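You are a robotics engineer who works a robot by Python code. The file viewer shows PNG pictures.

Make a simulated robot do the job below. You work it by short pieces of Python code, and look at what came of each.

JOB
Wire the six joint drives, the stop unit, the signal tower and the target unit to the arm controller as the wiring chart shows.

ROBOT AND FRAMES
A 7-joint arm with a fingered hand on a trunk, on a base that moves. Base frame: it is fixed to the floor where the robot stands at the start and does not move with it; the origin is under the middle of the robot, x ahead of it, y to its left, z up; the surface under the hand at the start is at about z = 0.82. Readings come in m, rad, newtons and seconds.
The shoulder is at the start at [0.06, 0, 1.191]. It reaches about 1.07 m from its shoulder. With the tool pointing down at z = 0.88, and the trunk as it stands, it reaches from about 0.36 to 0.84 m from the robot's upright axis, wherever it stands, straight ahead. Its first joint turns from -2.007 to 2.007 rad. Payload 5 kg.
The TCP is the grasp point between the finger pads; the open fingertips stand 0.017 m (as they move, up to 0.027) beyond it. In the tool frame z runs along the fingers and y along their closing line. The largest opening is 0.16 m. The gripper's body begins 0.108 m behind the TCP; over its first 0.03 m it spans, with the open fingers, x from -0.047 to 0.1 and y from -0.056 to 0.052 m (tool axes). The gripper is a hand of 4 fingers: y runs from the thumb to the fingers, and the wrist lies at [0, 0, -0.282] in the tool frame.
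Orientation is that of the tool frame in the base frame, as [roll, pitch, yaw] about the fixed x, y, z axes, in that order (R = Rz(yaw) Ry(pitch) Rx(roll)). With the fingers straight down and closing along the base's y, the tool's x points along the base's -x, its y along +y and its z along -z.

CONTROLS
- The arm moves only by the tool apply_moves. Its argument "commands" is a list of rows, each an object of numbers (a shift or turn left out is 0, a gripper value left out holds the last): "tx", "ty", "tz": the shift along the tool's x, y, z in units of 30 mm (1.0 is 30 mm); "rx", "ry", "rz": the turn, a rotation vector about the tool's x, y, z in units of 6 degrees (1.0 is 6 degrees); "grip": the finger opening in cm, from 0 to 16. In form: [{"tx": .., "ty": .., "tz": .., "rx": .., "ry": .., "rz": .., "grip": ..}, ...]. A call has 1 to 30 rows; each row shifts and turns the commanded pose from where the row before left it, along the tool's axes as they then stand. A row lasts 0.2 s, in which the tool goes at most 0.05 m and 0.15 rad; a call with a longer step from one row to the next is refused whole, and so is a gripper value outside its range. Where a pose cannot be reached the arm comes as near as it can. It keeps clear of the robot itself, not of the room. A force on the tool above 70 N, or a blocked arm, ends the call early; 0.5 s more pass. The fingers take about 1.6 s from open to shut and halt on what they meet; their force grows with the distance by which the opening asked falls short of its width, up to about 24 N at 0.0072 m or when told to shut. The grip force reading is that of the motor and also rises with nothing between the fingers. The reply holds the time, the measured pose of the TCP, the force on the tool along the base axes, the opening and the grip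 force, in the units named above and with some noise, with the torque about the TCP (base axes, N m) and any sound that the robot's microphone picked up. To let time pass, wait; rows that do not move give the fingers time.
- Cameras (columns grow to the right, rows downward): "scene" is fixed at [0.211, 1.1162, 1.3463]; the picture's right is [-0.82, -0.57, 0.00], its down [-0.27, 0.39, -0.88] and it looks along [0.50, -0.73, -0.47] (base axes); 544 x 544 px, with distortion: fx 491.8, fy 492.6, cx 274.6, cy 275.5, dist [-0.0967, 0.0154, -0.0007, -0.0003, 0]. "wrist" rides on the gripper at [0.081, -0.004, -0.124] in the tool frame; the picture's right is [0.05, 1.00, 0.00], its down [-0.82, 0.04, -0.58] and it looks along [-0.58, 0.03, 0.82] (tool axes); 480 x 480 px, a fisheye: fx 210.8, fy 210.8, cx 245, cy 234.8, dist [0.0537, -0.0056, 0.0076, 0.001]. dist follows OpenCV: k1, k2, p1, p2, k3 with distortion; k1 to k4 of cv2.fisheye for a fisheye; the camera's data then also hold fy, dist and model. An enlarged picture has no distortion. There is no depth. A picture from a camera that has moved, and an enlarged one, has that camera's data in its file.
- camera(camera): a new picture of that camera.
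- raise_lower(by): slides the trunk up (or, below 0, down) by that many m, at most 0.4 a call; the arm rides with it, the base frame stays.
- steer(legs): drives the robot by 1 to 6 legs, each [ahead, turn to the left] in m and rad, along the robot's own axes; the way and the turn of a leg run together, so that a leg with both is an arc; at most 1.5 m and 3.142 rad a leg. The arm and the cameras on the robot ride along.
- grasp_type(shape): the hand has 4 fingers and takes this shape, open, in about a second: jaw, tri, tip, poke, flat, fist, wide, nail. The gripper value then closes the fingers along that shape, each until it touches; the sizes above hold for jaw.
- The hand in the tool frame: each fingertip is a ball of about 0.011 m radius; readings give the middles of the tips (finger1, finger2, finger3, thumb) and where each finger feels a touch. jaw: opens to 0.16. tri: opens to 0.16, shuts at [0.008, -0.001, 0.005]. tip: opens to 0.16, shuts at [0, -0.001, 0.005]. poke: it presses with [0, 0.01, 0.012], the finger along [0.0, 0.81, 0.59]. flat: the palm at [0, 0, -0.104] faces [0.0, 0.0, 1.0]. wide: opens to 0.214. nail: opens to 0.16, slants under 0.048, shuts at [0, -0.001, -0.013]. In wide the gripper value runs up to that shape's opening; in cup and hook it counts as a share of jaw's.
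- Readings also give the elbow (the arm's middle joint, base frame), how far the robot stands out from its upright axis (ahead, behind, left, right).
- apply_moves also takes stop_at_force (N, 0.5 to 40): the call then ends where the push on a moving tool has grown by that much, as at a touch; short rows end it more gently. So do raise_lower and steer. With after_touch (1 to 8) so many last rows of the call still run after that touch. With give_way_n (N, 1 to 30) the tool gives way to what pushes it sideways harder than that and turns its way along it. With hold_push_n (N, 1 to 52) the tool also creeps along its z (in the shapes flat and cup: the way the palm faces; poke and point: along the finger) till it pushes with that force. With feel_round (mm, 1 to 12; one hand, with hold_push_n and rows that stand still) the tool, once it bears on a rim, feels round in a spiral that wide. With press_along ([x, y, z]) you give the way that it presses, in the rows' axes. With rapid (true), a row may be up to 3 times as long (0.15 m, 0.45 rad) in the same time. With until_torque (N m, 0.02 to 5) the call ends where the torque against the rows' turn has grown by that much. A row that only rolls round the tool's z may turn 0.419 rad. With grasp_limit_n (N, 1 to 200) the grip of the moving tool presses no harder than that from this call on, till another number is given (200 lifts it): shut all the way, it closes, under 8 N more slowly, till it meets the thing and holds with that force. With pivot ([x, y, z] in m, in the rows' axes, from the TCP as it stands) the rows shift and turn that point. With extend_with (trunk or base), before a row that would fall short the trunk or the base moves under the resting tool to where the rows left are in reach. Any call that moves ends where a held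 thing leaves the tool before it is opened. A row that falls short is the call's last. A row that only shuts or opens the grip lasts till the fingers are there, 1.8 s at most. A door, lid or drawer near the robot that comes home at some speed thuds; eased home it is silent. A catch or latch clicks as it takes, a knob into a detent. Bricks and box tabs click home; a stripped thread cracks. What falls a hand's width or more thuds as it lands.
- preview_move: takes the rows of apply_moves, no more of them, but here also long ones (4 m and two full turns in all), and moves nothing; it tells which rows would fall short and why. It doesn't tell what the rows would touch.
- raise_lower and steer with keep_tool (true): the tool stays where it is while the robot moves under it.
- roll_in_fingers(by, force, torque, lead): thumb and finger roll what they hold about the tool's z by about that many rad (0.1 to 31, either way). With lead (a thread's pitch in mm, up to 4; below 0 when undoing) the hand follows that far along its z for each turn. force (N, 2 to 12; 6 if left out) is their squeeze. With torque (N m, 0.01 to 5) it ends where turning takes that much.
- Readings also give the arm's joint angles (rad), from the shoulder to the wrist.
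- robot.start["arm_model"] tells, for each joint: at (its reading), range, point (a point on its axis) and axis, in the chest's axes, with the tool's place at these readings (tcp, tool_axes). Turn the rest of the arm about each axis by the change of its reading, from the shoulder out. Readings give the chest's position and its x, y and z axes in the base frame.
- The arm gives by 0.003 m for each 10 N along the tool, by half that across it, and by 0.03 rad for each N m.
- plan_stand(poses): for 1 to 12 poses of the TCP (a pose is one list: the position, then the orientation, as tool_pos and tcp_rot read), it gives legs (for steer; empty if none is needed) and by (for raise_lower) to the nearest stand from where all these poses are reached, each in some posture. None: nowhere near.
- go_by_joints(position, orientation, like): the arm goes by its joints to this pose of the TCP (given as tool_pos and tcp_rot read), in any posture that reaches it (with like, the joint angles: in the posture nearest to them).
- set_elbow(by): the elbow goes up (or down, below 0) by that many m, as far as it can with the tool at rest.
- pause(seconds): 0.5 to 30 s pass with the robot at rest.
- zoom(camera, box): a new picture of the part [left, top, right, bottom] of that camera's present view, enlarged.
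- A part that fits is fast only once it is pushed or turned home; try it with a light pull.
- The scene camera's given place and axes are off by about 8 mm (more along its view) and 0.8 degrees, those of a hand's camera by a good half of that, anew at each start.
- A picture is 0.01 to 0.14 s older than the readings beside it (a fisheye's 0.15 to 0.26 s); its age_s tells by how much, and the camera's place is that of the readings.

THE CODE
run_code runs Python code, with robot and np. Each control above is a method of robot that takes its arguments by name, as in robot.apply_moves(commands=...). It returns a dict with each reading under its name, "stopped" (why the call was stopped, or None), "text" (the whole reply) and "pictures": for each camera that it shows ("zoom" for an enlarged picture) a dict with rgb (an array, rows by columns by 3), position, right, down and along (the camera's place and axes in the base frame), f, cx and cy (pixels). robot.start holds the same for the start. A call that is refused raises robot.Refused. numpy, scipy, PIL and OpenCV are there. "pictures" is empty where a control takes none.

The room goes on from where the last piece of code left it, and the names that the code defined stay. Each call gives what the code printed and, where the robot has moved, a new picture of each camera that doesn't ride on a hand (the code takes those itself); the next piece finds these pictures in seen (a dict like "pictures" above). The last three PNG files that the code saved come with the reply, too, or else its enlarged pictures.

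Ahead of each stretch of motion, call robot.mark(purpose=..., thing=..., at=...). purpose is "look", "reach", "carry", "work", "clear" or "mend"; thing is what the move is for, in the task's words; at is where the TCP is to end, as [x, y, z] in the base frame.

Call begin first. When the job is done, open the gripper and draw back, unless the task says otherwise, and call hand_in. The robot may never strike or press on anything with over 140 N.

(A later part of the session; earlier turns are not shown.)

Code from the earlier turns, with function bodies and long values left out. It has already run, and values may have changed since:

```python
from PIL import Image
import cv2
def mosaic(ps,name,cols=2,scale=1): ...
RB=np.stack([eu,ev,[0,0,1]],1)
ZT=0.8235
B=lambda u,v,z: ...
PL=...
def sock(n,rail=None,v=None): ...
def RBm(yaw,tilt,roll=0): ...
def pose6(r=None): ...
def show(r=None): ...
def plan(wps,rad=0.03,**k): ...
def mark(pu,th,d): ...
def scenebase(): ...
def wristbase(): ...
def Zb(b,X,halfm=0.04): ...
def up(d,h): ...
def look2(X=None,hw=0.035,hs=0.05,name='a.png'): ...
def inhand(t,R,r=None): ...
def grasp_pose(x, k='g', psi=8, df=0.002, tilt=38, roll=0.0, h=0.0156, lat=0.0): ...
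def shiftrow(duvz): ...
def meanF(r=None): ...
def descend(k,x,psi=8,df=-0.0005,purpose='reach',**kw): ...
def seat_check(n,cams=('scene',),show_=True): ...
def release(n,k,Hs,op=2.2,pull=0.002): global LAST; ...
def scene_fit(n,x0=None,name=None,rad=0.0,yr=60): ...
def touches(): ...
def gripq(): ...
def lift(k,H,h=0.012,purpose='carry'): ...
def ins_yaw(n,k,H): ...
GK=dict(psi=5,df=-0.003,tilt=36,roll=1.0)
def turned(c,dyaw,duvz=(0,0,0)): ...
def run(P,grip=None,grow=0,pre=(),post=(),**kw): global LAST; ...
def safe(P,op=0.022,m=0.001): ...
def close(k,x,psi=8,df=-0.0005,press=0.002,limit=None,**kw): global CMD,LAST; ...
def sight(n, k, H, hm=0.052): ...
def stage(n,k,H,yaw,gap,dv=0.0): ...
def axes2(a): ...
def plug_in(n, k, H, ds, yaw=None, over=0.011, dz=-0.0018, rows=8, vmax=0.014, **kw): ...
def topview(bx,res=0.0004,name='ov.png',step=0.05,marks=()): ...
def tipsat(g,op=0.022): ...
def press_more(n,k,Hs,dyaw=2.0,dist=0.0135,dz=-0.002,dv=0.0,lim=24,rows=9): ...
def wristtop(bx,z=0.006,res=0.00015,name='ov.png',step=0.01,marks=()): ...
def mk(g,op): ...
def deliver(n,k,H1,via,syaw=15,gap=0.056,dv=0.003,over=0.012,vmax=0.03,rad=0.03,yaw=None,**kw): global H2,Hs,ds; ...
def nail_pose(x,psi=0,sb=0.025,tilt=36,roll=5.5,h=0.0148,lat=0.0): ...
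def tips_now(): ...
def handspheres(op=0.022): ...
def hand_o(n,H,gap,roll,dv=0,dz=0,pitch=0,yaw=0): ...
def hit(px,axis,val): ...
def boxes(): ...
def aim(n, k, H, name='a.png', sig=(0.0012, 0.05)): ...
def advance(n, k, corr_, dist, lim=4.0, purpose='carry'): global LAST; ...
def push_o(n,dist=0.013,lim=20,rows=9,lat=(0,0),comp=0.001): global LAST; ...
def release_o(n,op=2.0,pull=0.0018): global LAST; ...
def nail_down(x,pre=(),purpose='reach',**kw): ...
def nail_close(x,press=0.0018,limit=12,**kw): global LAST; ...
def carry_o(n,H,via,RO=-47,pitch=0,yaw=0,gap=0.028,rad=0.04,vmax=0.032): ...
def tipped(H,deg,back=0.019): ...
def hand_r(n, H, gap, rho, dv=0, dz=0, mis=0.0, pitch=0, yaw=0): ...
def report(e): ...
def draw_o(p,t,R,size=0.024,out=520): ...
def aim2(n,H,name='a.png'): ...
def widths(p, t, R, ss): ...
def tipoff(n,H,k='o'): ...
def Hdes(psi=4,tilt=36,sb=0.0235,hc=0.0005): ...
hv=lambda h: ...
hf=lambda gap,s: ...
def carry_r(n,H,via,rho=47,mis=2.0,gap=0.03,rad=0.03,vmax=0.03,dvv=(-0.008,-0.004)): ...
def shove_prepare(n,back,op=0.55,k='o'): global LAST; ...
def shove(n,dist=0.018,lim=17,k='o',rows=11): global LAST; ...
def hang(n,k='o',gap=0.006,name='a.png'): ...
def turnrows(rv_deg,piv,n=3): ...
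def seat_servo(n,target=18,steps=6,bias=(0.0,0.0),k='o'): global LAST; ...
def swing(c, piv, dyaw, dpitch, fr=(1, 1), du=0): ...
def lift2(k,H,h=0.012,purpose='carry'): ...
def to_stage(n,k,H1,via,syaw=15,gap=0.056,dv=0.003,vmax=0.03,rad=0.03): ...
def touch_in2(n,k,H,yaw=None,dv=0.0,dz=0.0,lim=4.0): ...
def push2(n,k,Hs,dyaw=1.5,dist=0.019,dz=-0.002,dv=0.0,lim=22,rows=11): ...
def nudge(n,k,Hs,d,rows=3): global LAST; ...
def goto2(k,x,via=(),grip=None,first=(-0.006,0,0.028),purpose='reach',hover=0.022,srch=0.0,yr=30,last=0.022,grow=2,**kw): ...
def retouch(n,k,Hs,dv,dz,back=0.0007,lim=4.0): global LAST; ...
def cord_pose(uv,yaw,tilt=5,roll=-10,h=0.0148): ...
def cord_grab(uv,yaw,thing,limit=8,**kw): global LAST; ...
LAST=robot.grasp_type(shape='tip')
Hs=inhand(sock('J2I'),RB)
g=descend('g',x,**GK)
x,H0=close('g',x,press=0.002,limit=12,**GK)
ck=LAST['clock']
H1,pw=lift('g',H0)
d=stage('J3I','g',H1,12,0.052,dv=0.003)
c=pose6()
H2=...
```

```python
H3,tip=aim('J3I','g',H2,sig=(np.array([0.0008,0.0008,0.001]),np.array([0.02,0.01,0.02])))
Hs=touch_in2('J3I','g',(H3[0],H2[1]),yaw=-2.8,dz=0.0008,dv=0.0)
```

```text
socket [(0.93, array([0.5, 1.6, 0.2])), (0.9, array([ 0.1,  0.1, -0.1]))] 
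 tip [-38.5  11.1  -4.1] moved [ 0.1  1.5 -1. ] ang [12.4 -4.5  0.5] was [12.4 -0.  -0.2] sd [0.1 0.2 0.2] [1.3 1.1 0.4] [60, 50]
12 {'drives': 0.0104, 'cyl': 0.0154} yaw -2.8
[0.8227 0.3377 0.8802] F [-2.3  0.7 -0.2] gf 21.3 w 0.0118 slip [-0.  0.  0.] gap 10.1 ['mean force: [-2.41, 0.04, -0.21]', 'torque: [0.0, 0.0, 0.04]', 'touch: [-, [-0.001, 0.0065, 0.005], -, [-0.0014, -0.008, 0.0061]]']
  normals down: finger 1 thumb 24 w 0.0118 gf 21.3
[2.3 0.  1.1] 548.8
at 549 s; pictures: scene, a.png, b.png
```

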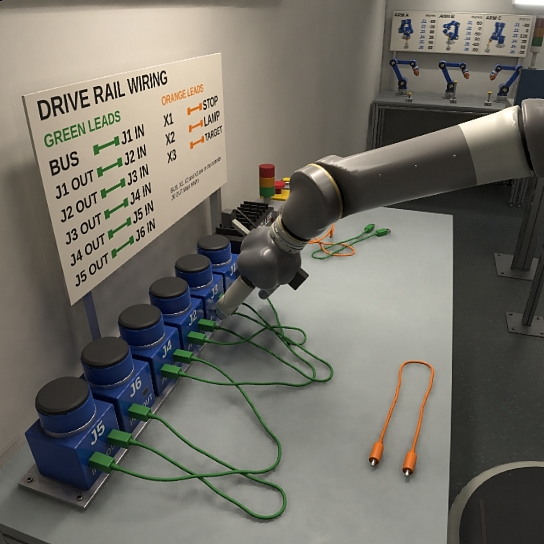

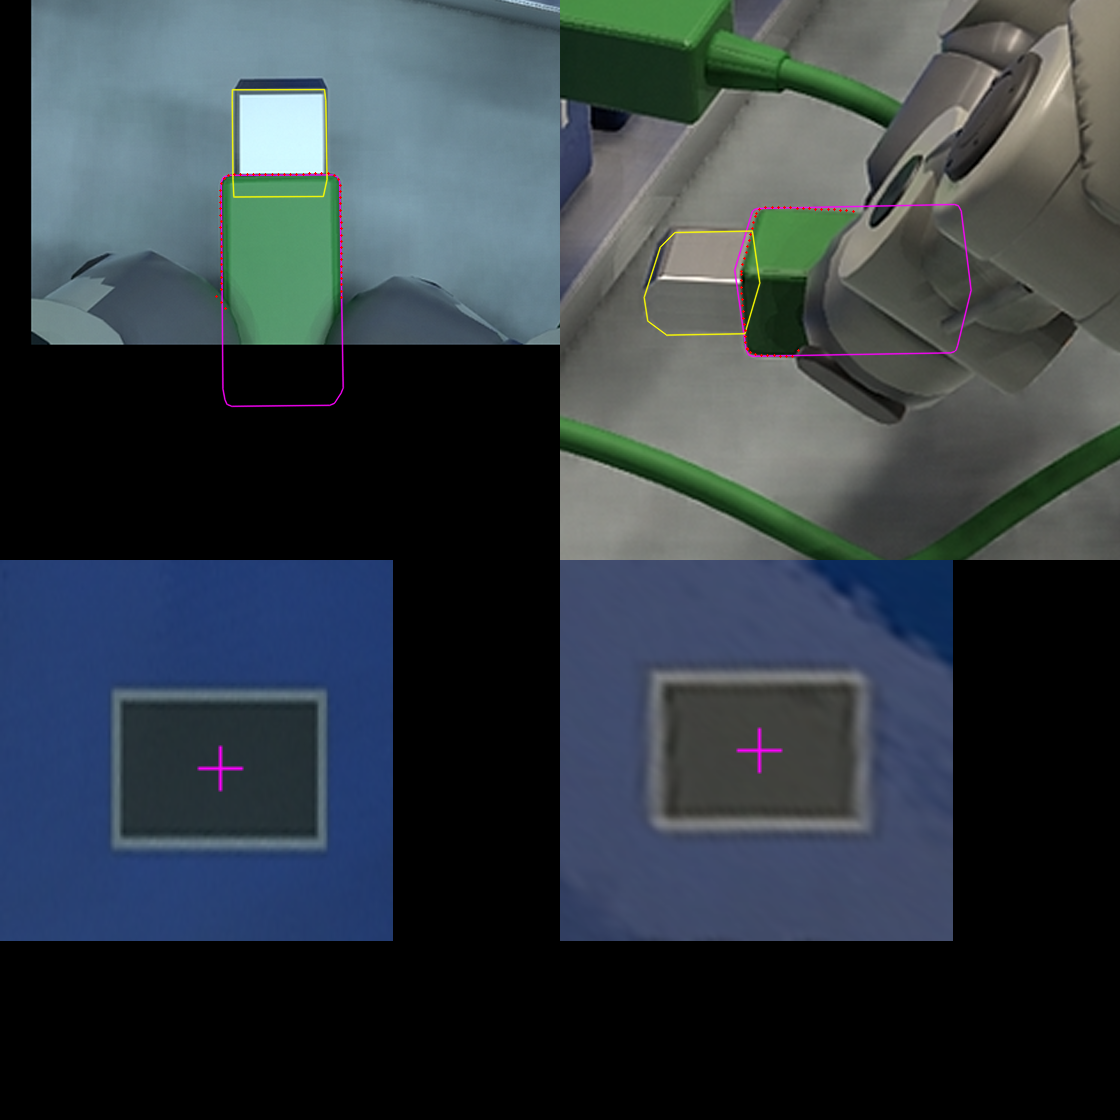

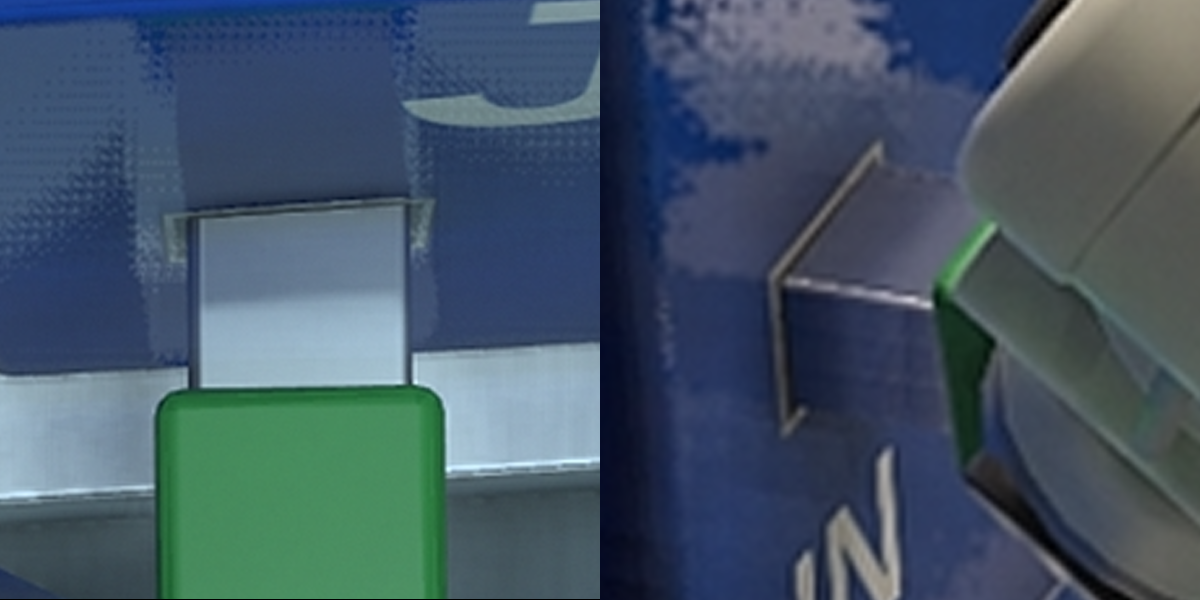

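```python
push2('J3I','g',Hs,dyaw=0.7,dv=-0.0016,dz=-0.0024,dist=0.019,lim=23)
```

```text
[0.8341 0.3374 0.8789] F [-22.7   1.8   1.7] gf 24.3 w 0.0124 slip [-1.2  0.1  0. ] gap -0.2 ['mean force: [-22.22, -4.79, 1.72]', 'torque: [0.02, 0.04, -0.39]', 'touch: [[0.0372, 0.0957, 0.0101], [-0.0012, 0.008, 0.0051], -, [-0.0005, -0.0071, 0.0063]]', 'heard: snap']
  normals down: finger 3 thumb 17 w 0.0124 gf 24.3
at 552 s; pictures: scene, b.png
```

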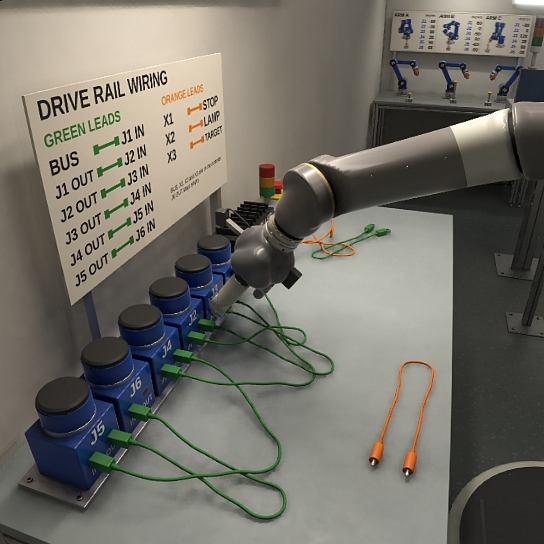

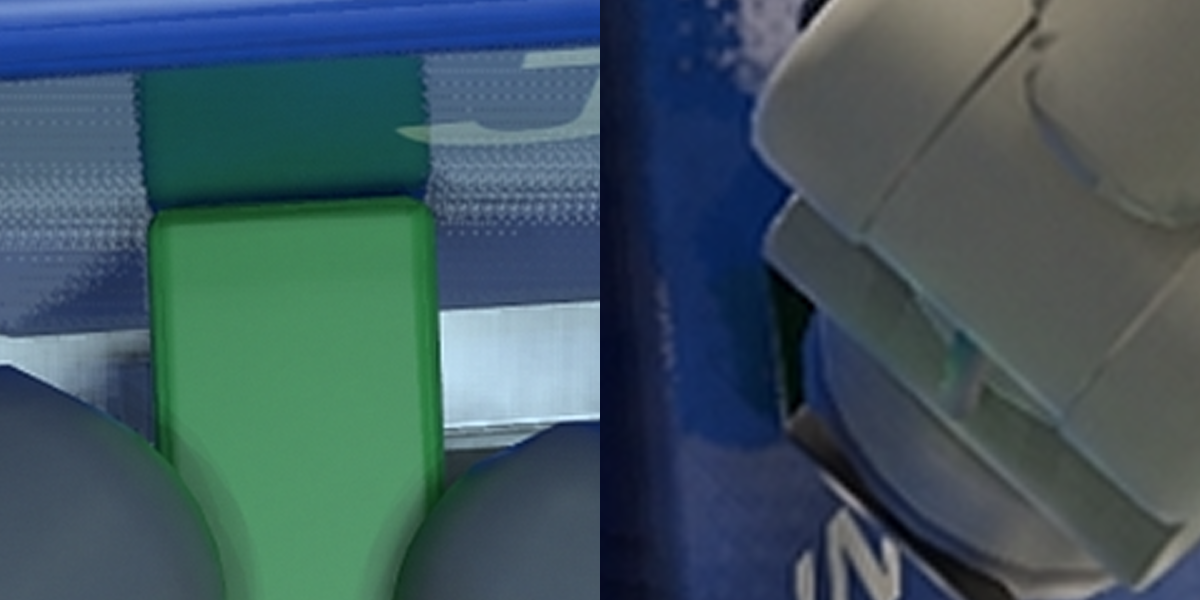

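```python
Hs=inhand(sock('J3I'),RB)
release('J3I','g',Hs,op=1.9);show()
c=pose6();w2=np.array([0.765,0.24,0.935,-6,24,-4])
P=safe(plan([c+[-0.008,0.001,0.032,0,0,0],w2],rad=0.02,vmax=0.035),0.02,m=-0.002)
mark('clear','green lead plug in J3 IN',w2);run(P)
LAST=robot.grasp_type(shape='nail')
g=cord_pose([0.736,0.006],0,tilt=5,roll=-10);hov=up(g,0.045)
P=safe(plan([up(g,0.085)+[0.005,0.05,0,0,3,0],hov],rad=0.03),0.02)
mark('reach','cord of the BUS–J1 IN lead',hov);run(P,grip=1.5,post=[{'tx':0}]*2);show()
Image.fromarray(seat_check('J3I')).save('b.png')
wristtop((0.62,0.83,-0.16,0.10),z=0.006,res=0.00025,marks=[[0.736,0.006,0.003]])
look2(X=B(0.73,-0.02,ZT+0.02),hw=0.06,hs=0.06)
```

```text
[0.8339 0.3368 0.8786] F [2.2 3.  0.1] gf 23.9 w 0.012 slip [1.  0.7 0. ] gap -0.9 ['torque: [-0.01, -0.07, -0.04]', 'touch: [[0.0377, 0.0927, 0.0094], [-0.001, 0.0083, 0.0048], -, [-0.0007, -0.008, 0.0062]]']
t 553.5 pose [ 0.8308  0.3361  0.8785 -5.7141 35.9865  0.862 ] F(uvz) [-0.3  1.7  1.9] w 0.0187 gf 0.1 stop None
  q [-0.862, 0.67, -0.967, 1.63, 0.578, 0.628, 1.208] tips [[0.0302, 0.094, 0.0042], [-0.0003, 0.0162, 0.0056], [-0.0299, 0.0948, 0.0042], [0.0004, -0.0198, 0.003]]
  mean force: [0.75, 2.23, 1.25] | torque: [-0.04, 0.02, 0.0] | touch: [-, [-0.0011, 0.0268, 0.0059], -, [-0.0005, -0.0093, 0.0058]] | joints allow a turn about the tool's z of: [2.269, -5.236]
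rows 7 {'drives': 0.0131, 'cyl': 0.0181}
rows 9 {}
t 558.9 pose [ 0.7368  0.0015  0.8691 -0.0832  4.8868 -9.9678] F(uvz) [-0.9  1.1  0.1] w 0.021 gf 0.0 stop None
  q [-0.232, 0.749, -0.915, 1.351, 0.11, 1.36, 0.565] tips [[0.0303, 0.1214, -0.0122], [0.0001, 0.0181, -0.0124], [-0.0302, 0.1245, -0.0147], [0.0004, -0.0256, -0.0134]]
  mean force: [-0.1, -0.46, 0.1] | torque: [-0.02, -0.03, -0.01] | joints allow a turn about the tool's z of: [3.665, -4.014]
J3I seat: front [-0.4 -0.2  0.1] ang [-0.2  0.1  3.5] sd 0.30 [99]
at 559 s; pictures: scene, b.png, ov.png, a.png
```

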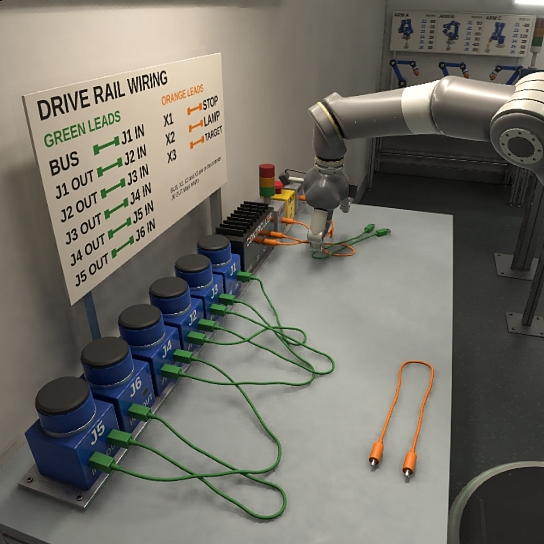

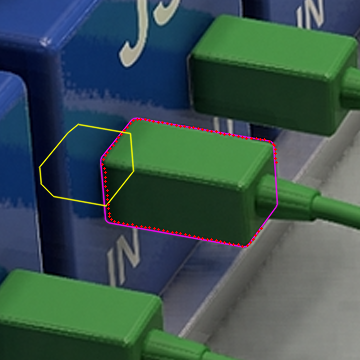

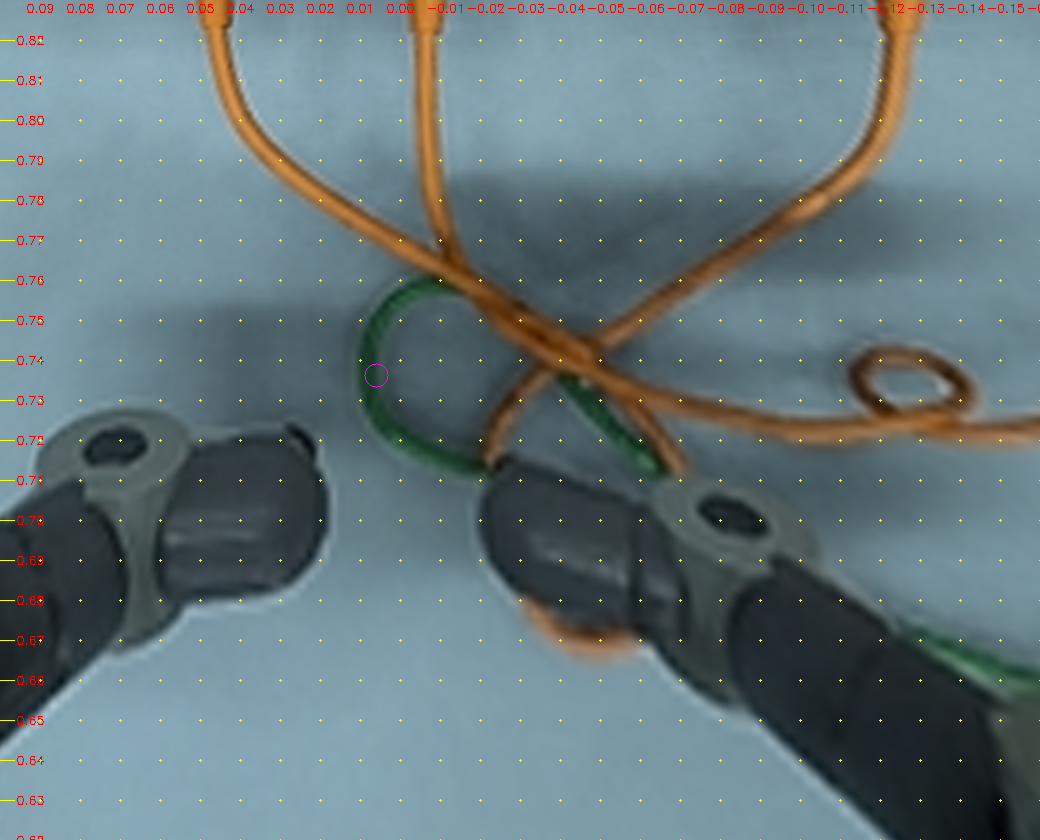

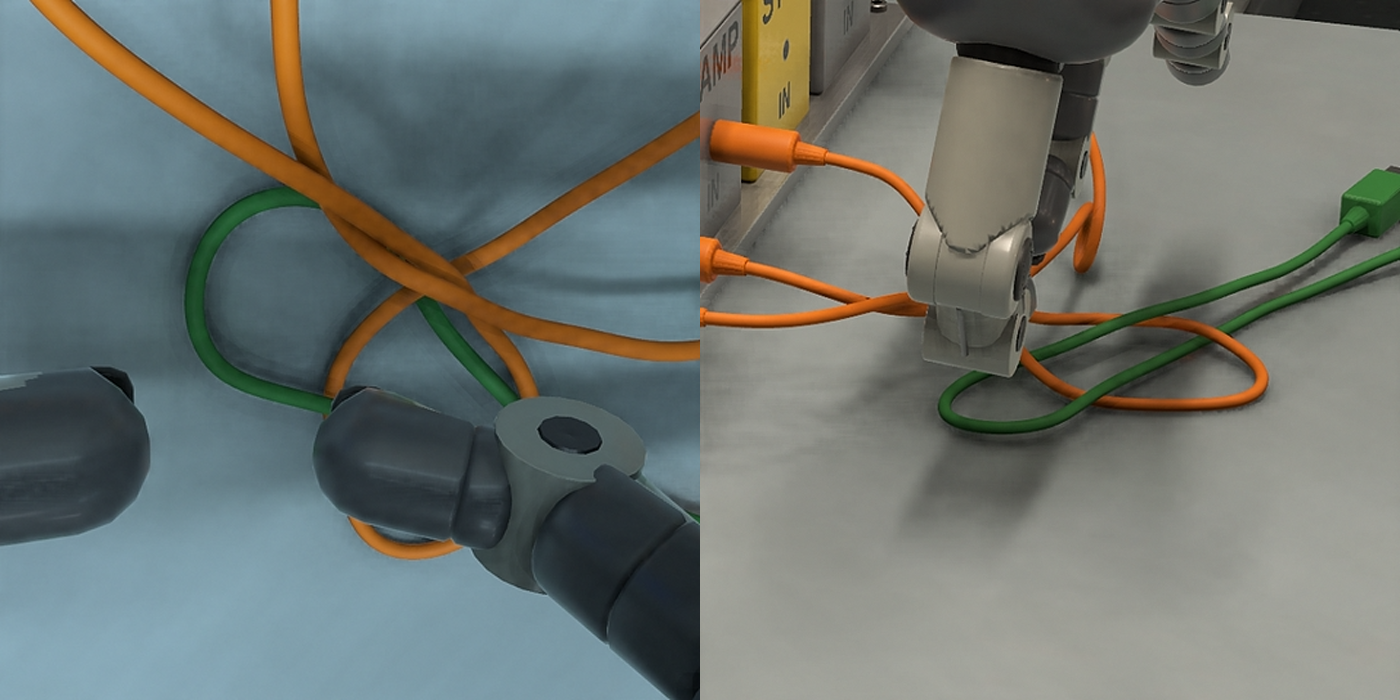

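```python
def cord_grab2(uv,yaw,thing,limit=10,op=1.3,liftv=(0,0.004,0.016),**kw):
    global LAST
    g=cord_pose(uv,yaw,**kw);P=np.r_[plan([up(g,0.022),up(g,0.003)],vmax=0.008,wmax=0.1,ease=1,rad=0.008),[up(g,h) for h in np.arange(0.0015,-0.0058,-0.0012)]]
    mark('reach',thing,g);run(P,grip=op,stop_at_force=3.0);print('dz %.1f'%((pose6()[2]-g[2])*1e3),touches(),tips_now())
    look2(X=B(uv[0],uv[1],ZT+0.012),hw=0.04,hs=0.05,name='b.png');return g
g=cord_grab2([0.747,0.0055],-27,'cord of the BUS–J1 IN lead',tilt=10,roll=-6)
```

```text
dz -2.0 [None, None, None, [-0.008, -0.0199, -0.0027]] [[ 0.7171 -0.1172  0.0347]
 [ 0.7386 -0.0097  0.0152]
 [ 0.6636 -0.0914  0.0238]
 [ 0.7544  0.0228  0.014 ]]
at 563 s; pictures: scene, b.png
```

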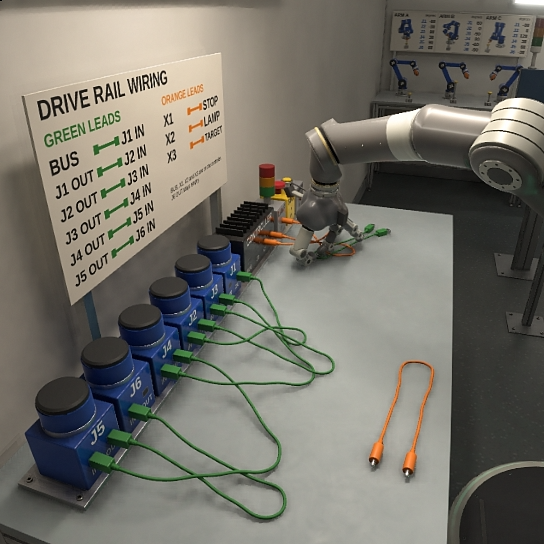

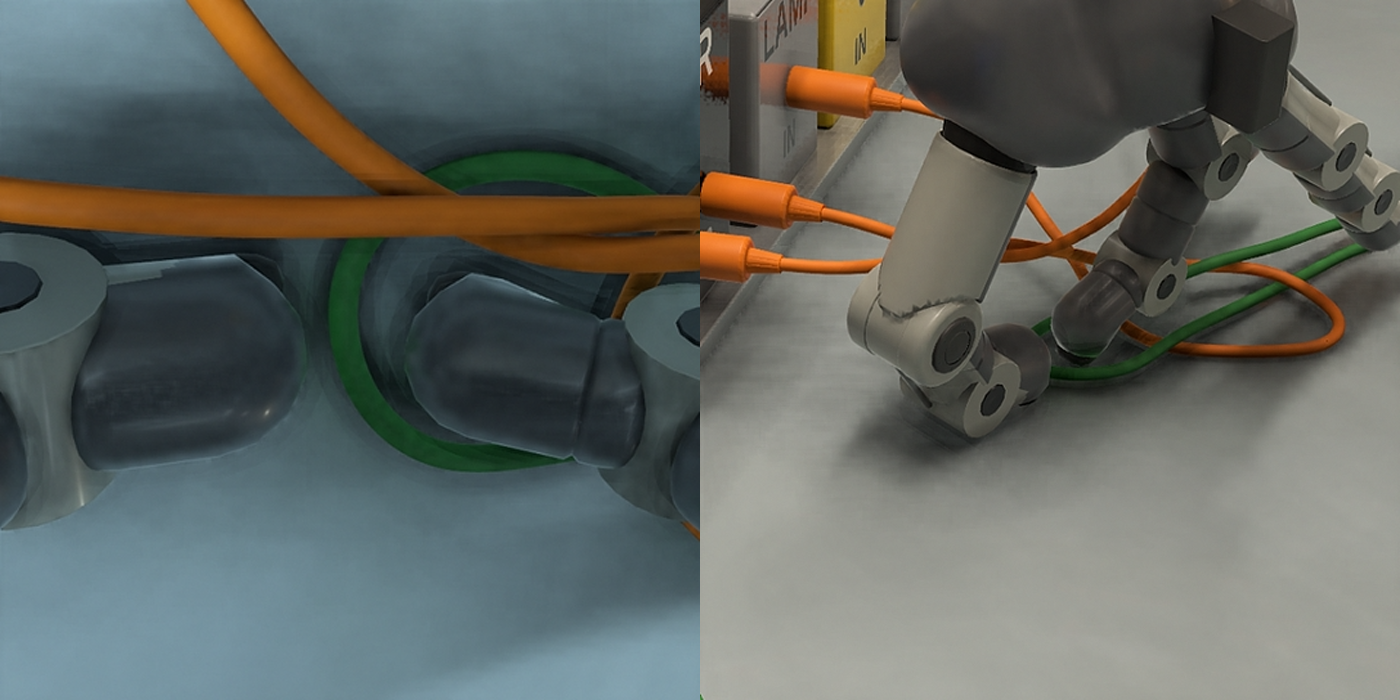

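```python
c=pose6();mark('carry','cord of the BUS–J1 IN lead',c+[-0.008,0.022,0.012,0,0,0])
LAST=robot.apply_moves(commands=[shiftrow([0,0,-0.0012]),{'grip':0}],grasp_limit_n=14);show()
c=pose6();e=c+[-0.008,0.022,0.014,0,0,-4]
run(np.array([c+[0,0.001,0.003,0,0,-1],c+[-0.002,0.005,0.008,0,0,-2],c+[-0.005,0.013,0.012,0,0,-3],e]),post=[{'tx':0}]);show()
look2(X=B(0.725,0.0,ZT+0.012),hw=0.07,hs=0.05)
```

```text
t 564.2 pose [  0.7476   0.0047   0.8222 -26.8637   9.8524  -6.0179] F(uvz) [-0.1  2.1  2.9] w 0.0003 gf 7.6 stop None
  q [-0.286, 0.86, -1.012, 1.395, 0.311, 1.288, 0.97] tips [[0.0302, 0.1245, -0.0153], [0.0, 0.006, -0.0104], [-0.0302, 0.1245, -0.0147], [-0.0004, -0.0115, -0.0134]]
  torque: [0.06, 0.06, -0.04] | touch: [-, -, -, [-0.0075, -0.0134, -0.0016]] | joints allow a turn about the tool's z of: [3.142, -4.712]
t 565.7 pose [  0.7402   0.0243   0.8359 -27.0476  10.2418 -10.0165] F(uvz) [ 0.4  0.3 -0.1] w 0.0003 gf 6.0 stop None
  q [-0.384, 0.853, -1.066, 1.421, 0.244, 1.295, 1.033] tips [[0.0298, 0.0985, 0.0033], [-0.0004, 0.0069, -0.0109], [-0.0303, 0.0978, 0.0029], [0.0005, -0.0125, -0.0136]]
  torque: [-0.02, -0.01, 0.0] | joints allow a turn about the tool's z of: [3.142, -4.712]
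at 566 s; pictures: scene, a.png
```

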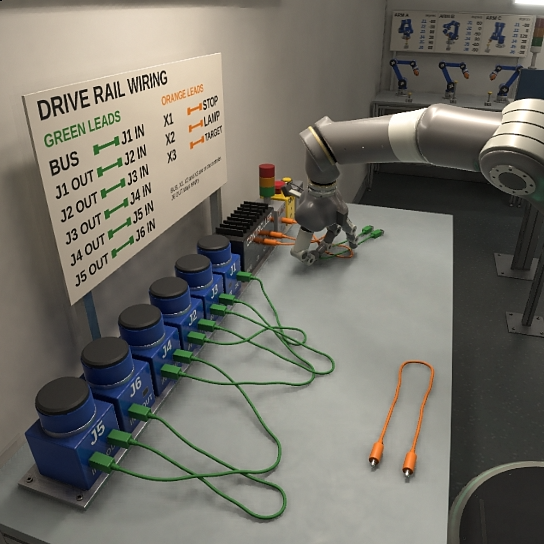

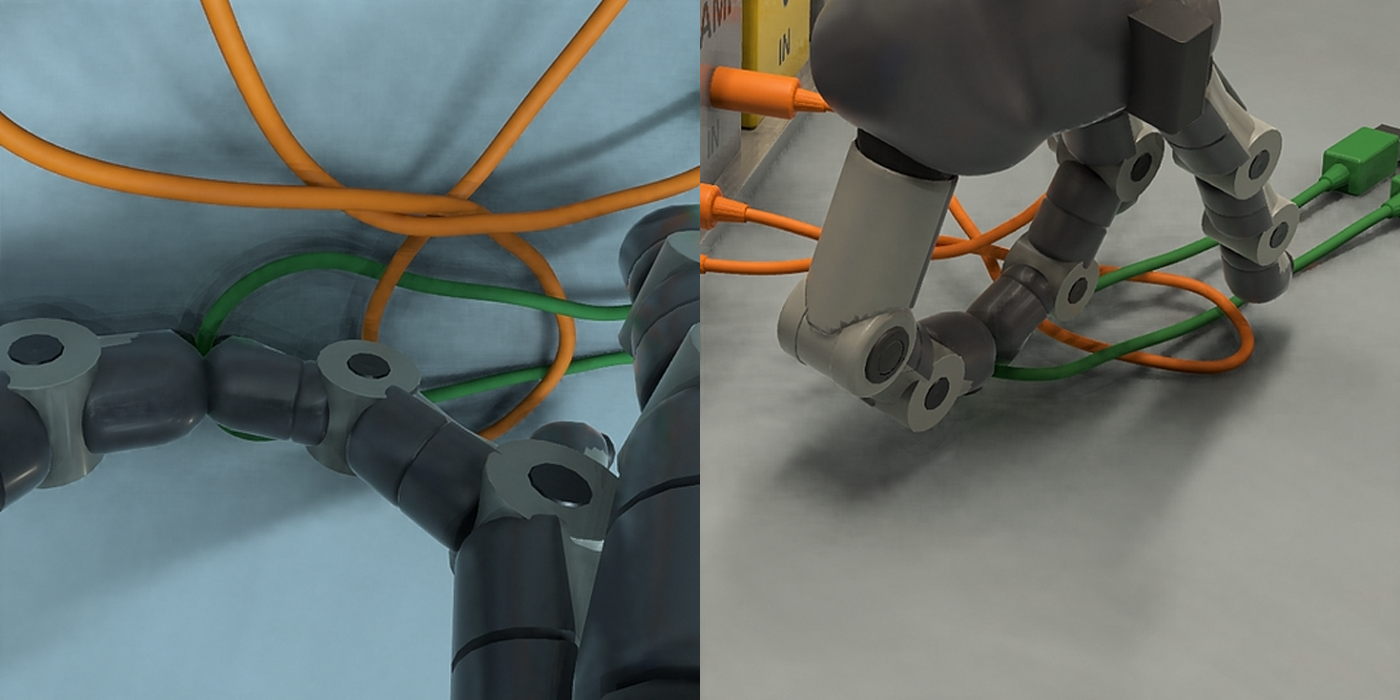

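```python
c=pose6();e=np.array([0.728,0.105,0.842,-10,10,-14])
P=safe(plan([e],vmax=0.008,wmax=0.07,ease=1),0.0)
mark('carry','cord of the BUS–J1 IN lead',e);run(P,post=[{'tx':0}]*2,grasp_limit_n=200,stop_at_force=3);show()
def weave(X=(0.70,-0.03),hw=0.08):
    pw=Zb(wristbase(),B(X[0],X[1],ZT+0.01),hw);ps=Zb(scenebase(),B(X[0],X[1],ZT+0.01),0.06)
    mosaic([cv2.resize(pw['rgb'],(800,800),interpolation=cv2.INTER_CUBIC),cv2.resize(ps['rgb'],(800,800),interpolation=cv2.INTER_CUBIC)],'a.png')
weave()
```

```text
rows 12 {'table': 0.0123}
t 569.6 pose [  0.7285   0.1053   0.8422 -10.1199   9.7383 -13.82  ] F(uvz) [0.3 0.1 0. ] w 0.0003 gf 11.0 stop None
  q [-0.592, 0.749, -1.063, 1.573, 0.175, 1.164, 0.944] tips [[0.0295, 0.0942, 0.0049], [-0.0004, 0.0069, -0.0109], [-0.0297, 0.0942, 0.004], [0.0001, -0.0119, -0.0134]]
  mean force: [0.21, -0.31, -0.52] | torque: [-0.02, 0.01, -0.06] | joints allow a turn about the tool's z of: [3.316, -4.538]
at 570 s; pictures: scene, a.png
```

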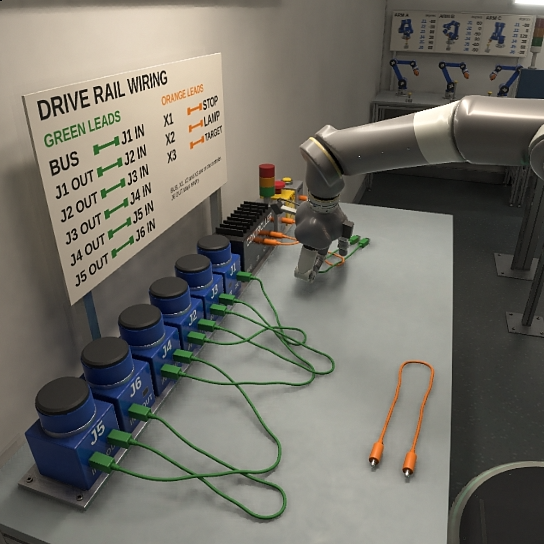

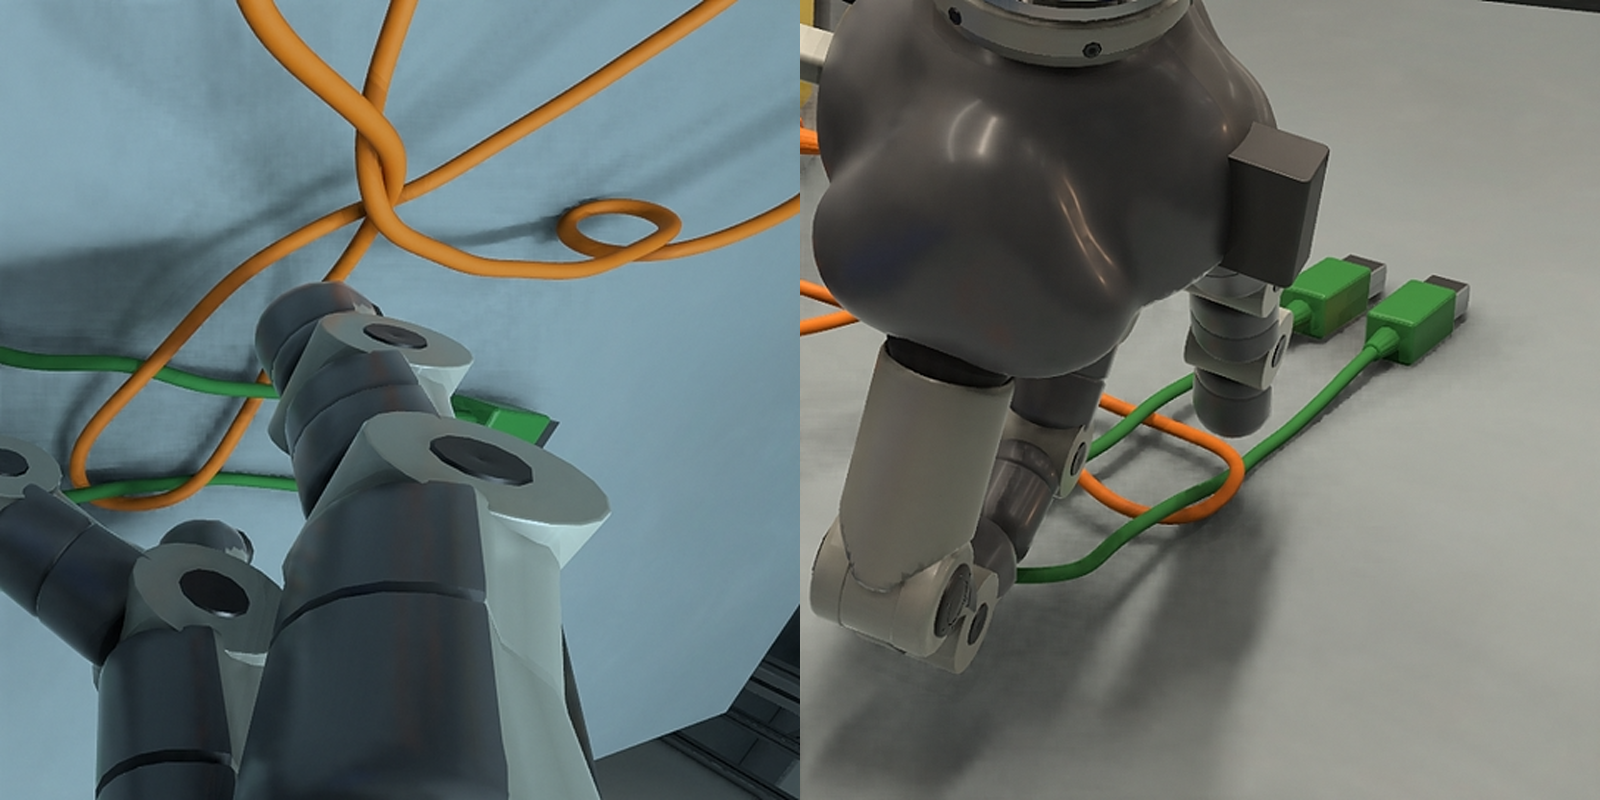

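```python
c=pose6();e=np.array([0.655,0.185,0.85,28,10,-14])
P=safe(plan([np.array([0.715,0.14,0.846,5,10,-14]),e],vmax=0.008,wmax=0.07,ease=1),0.0)
mark('carry','cord of the BUS–J1 IN lead',e);run(P,post=[{'tx':0}]*2,stop_at_force=3);show()
weave((0.70,0.03))
```

```text
rows 15 {}
t 574.7 pose [  0.6546   0.1864   0.8479  28.1768   9.8021 -13.9306] F(uvz) [ 0.8 -0.2 -0.3] w 0.0003 gf 10.8 stop None
  q [-0.799, 0.367, -0.986, 1.96, 0.08, 0.827, 0.574] tips [[0.0295, 0.0942, 0.0049], [-0.0001, 0.0058, -0.0116], [-0.0297, 0.0942, 0.004], [0.0001, -0.0119, -0.0134]]
  mean force: [0.58, -0.23, 0.06] | torque: [-0.03, -0.01, 0.01] | joints allow a turn about the tool's z of: [4.189, -4.014]
at 575 s; pictures: scene, a.png
```

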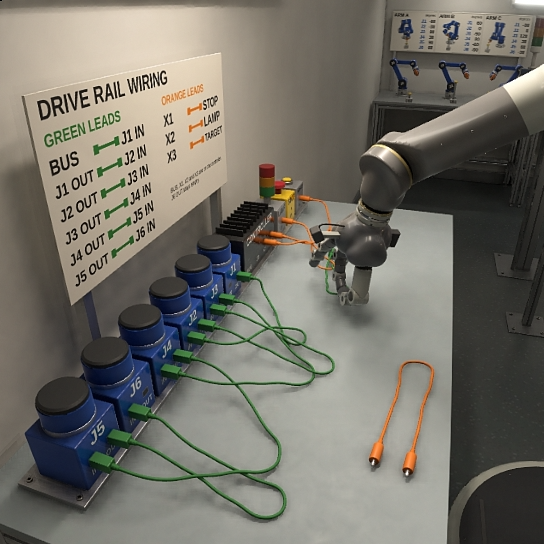

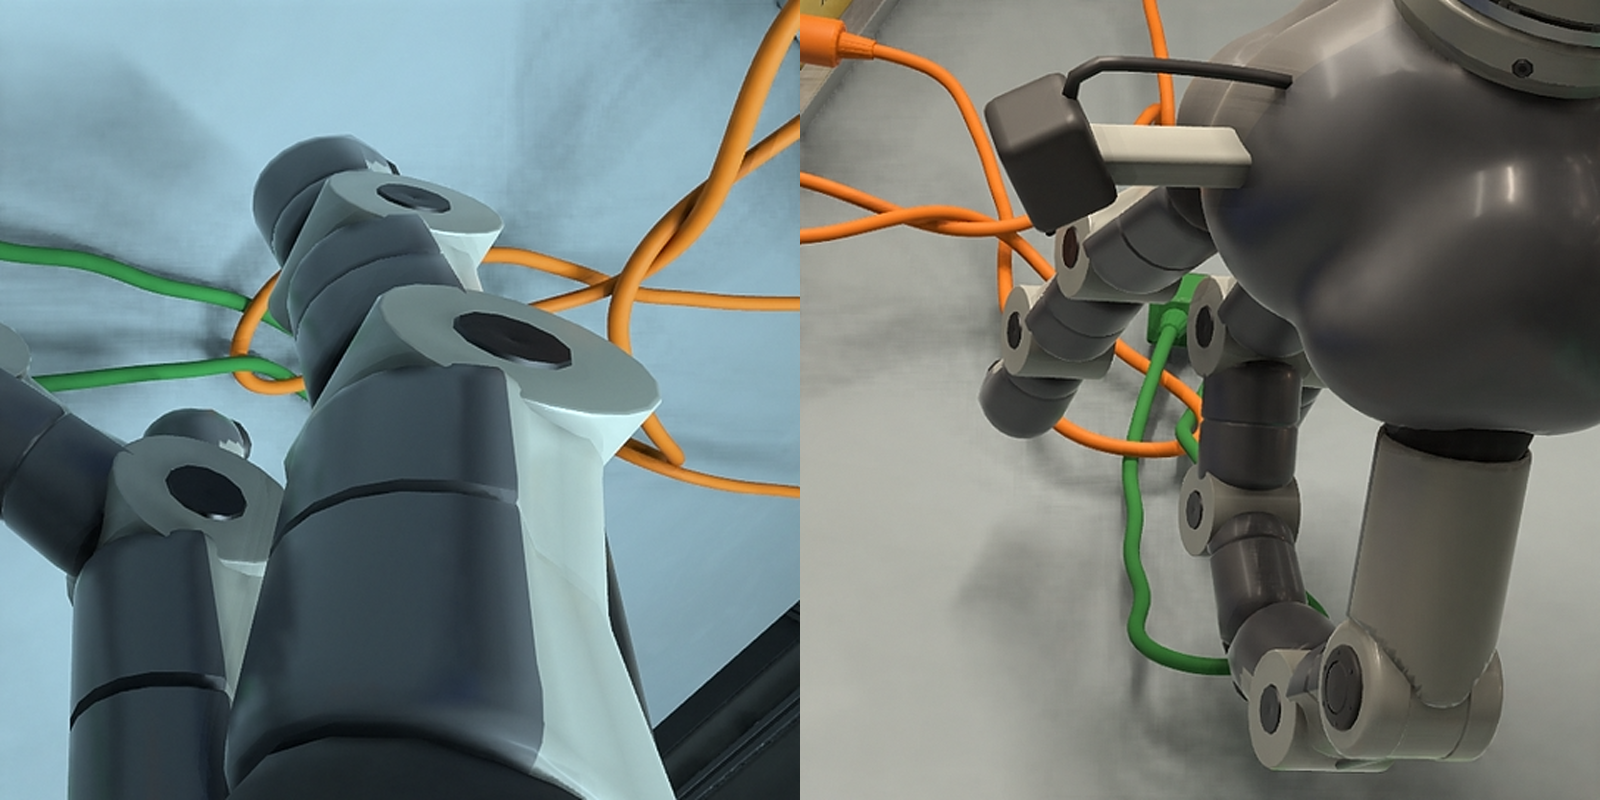

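```python
c=pose6();e=np.array([0.612,0.228,0.852,38,10,-14])
P=safe(plan([e],vmax=0.006,wmax=0.07,ease=1),0.0)
mark('carry','cord of the BUS–J1 IN lead',e);run(P,post=[{'tx':0}]*2,stop_at_force=2.5);show()
weave((0.70,0.05),0.07)
```

```text
rows 11 {}
t 577.8 pose [  0.6102   0.2284   0.8539  37.7653  10.2277 -14.1955] F(uvz) [ 0.7 -1.4  0.1] w 0.0003 gf 10.7 stop None
  q [-1.009, 0.201, -1.063, 2.101, -0.054, 0.759, 0.614] tips [[0.0295, 0.0942, 0.0049], [0.0001, 0.0071, -0.0106], [-0.0297, 0.0942, 0.004], [0.0001, -0.0119, -0.0134]]
  mean force: [1.04, -0.95, -0.22] | torque: [0.03, -0.01, -0.01] | joints allow a turn about the tool's z of: [4.363, -3.84]
at 578 s; pictures: scene, a.png
```

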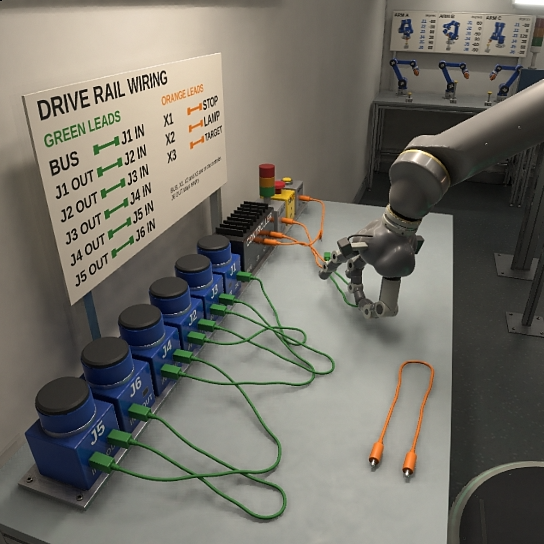

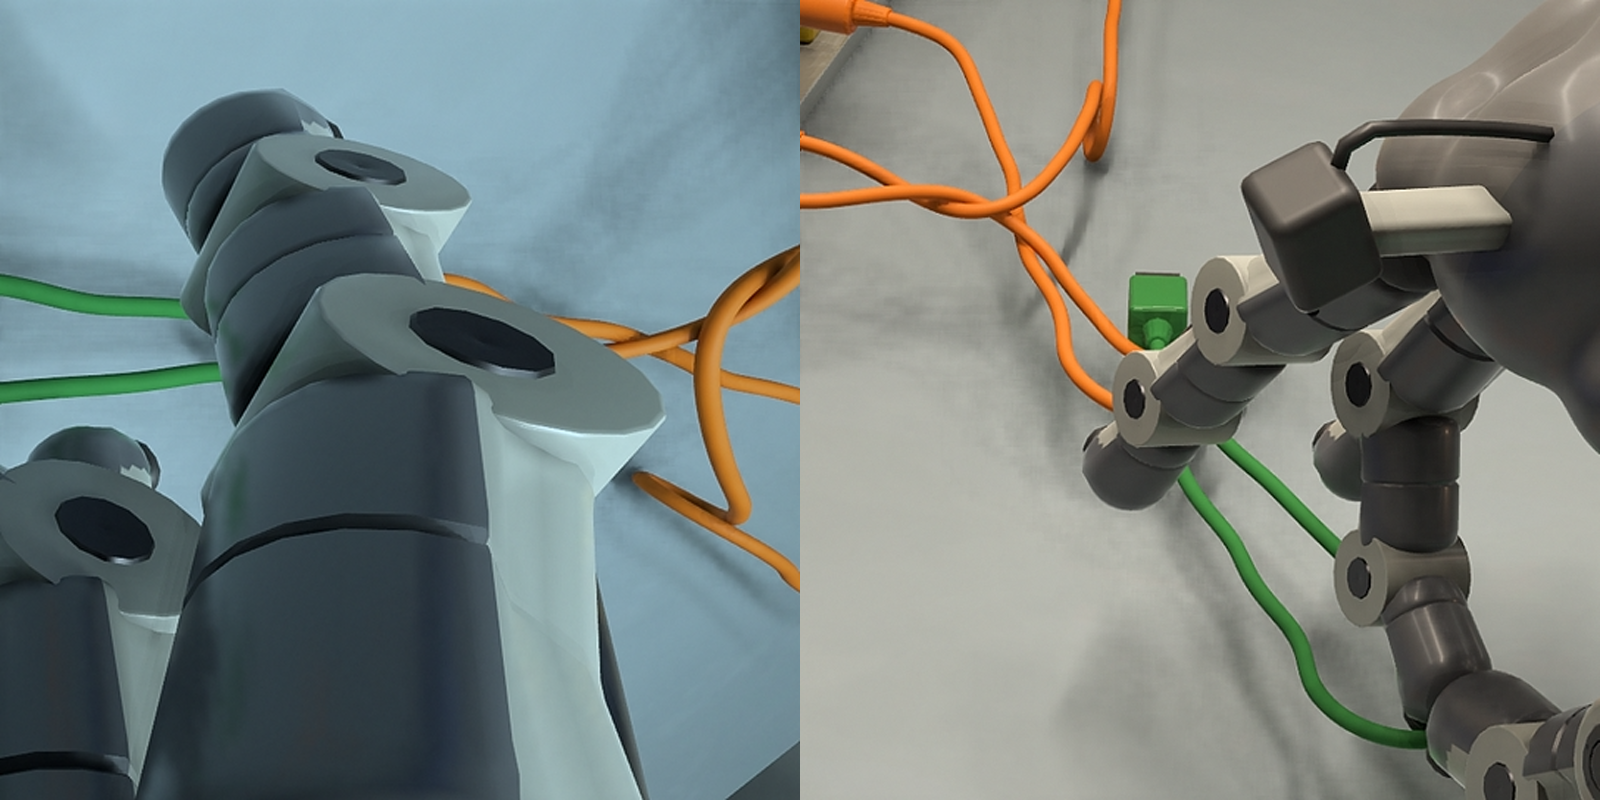

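```python
def about_cage(c,dyaw=0,dtilt=0,droll=0,d=(0,0,0)):
    C=np.array([0,-0.002,-0.004]);e=c.copy();e[3:]+=[dyaw,dtilt,droll];e[:3]=c[:3]+RB.T@RBm(*c[3:])@C-RB.T@RBm(*e[3:])@C+d;return e
c=pose6();e=about_cage(c,-32,0,-3)
P=safe(plan([e],vmax=0.01,wmax=0.1,ease=1),0.0)
mark('look','cord of the BUS–J1 IN lead',e);run(P,post=[{'tx':0}]*2);show()
weave((0.69,0.07),0.05)
```

```text
rows 7 {}
t 580.1 pose [  0.6108   0.2256   0.8529   6.1036  10.2668 -17.3021] F(uvz) [ 1.  -0.6 -0.9] w 0.0003 gf 10.5 stop None
  q [-1.187, 0.417, -1.237, 2.025, -0.089, 0.901, 1.168] tips [[0.0298, 0.094, 0.0056], [-0.0001, 0.0073, -0.0107], [-0.0304, 0.094, 0.0051], [0.0001, -0.0119, -0.0134]]
  mean force: [0.63, -0.49, 0.23] | torque: [0.0, 0.01, 0.01] | joints allow a turn about the tool's z of: [3.491, -4.538]
at 580 s; pictures: scene, a.png
```

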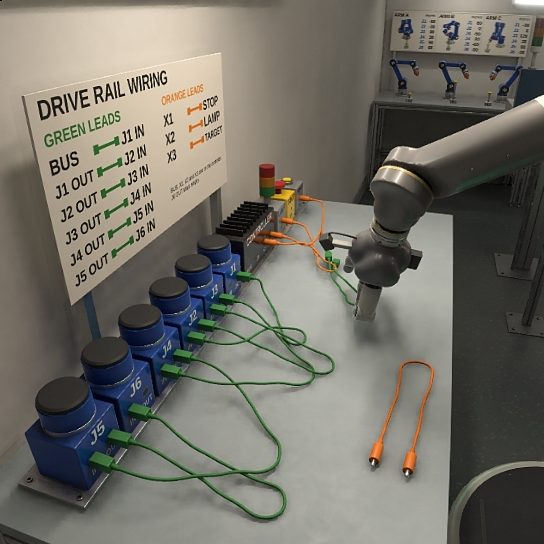

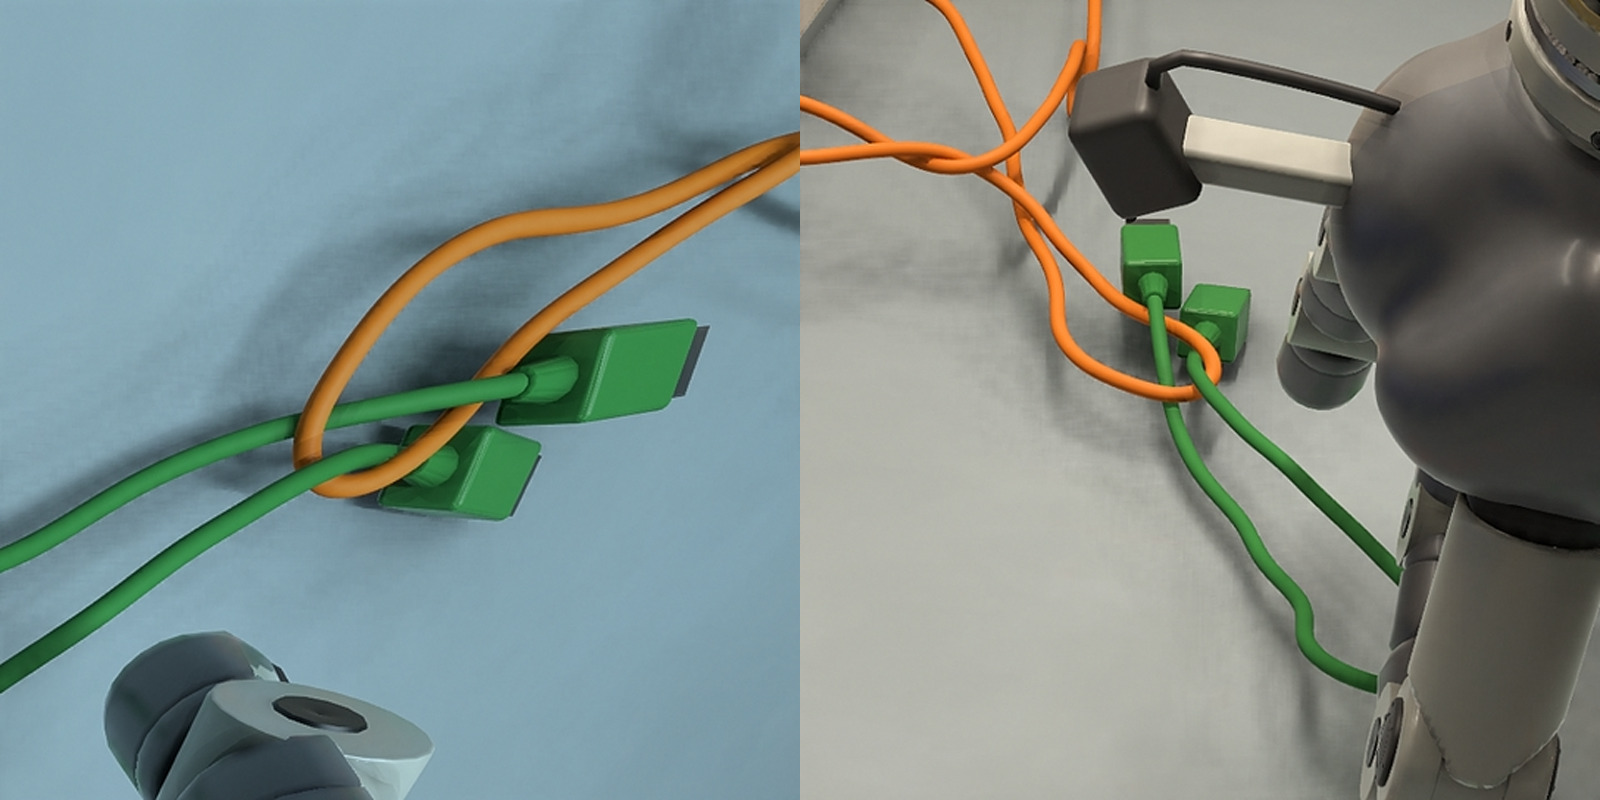

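```python
c=pose6();e=c+[-0.016,0.026,0.003,0,0,0]
P=safe(plan([e],vmax=0.004,wmax=0.07,ease=1),0.0)
mark('carry','cord of the BUS–J1 IN lead',e);run(P,post=[{'tx':0}]*2,stop_at_force=4);show()
weave((0.685,0.075),0.045)
```

```text
rows 9 {}
t 582.4 pose [  0.5934   0.251    0.8555   6.1036  10.2668 -17.3021] F(uvz) [ 1.4 -1.3 -0.5] w 0.0003 gf 10.3 stop None
  q [-1.318, 0.414, -1.306, 2.053, -0.103, 0.922, 1.222] tips [[0.0298, 0.094, 0.0056], [-0.0001, 0.0073, -0.0107], [-0.0299, 0.094, 0.0044], [0.0001, -0.0119, -0.0134]]
  mean force: [1.34, -1.37, -0.38] | torque: [-0.03, 0.03, 0.02] | joints allow a turn about the tool's z of: [3.491, -4.538]
at 583 s; pictures: scene, a.png
```

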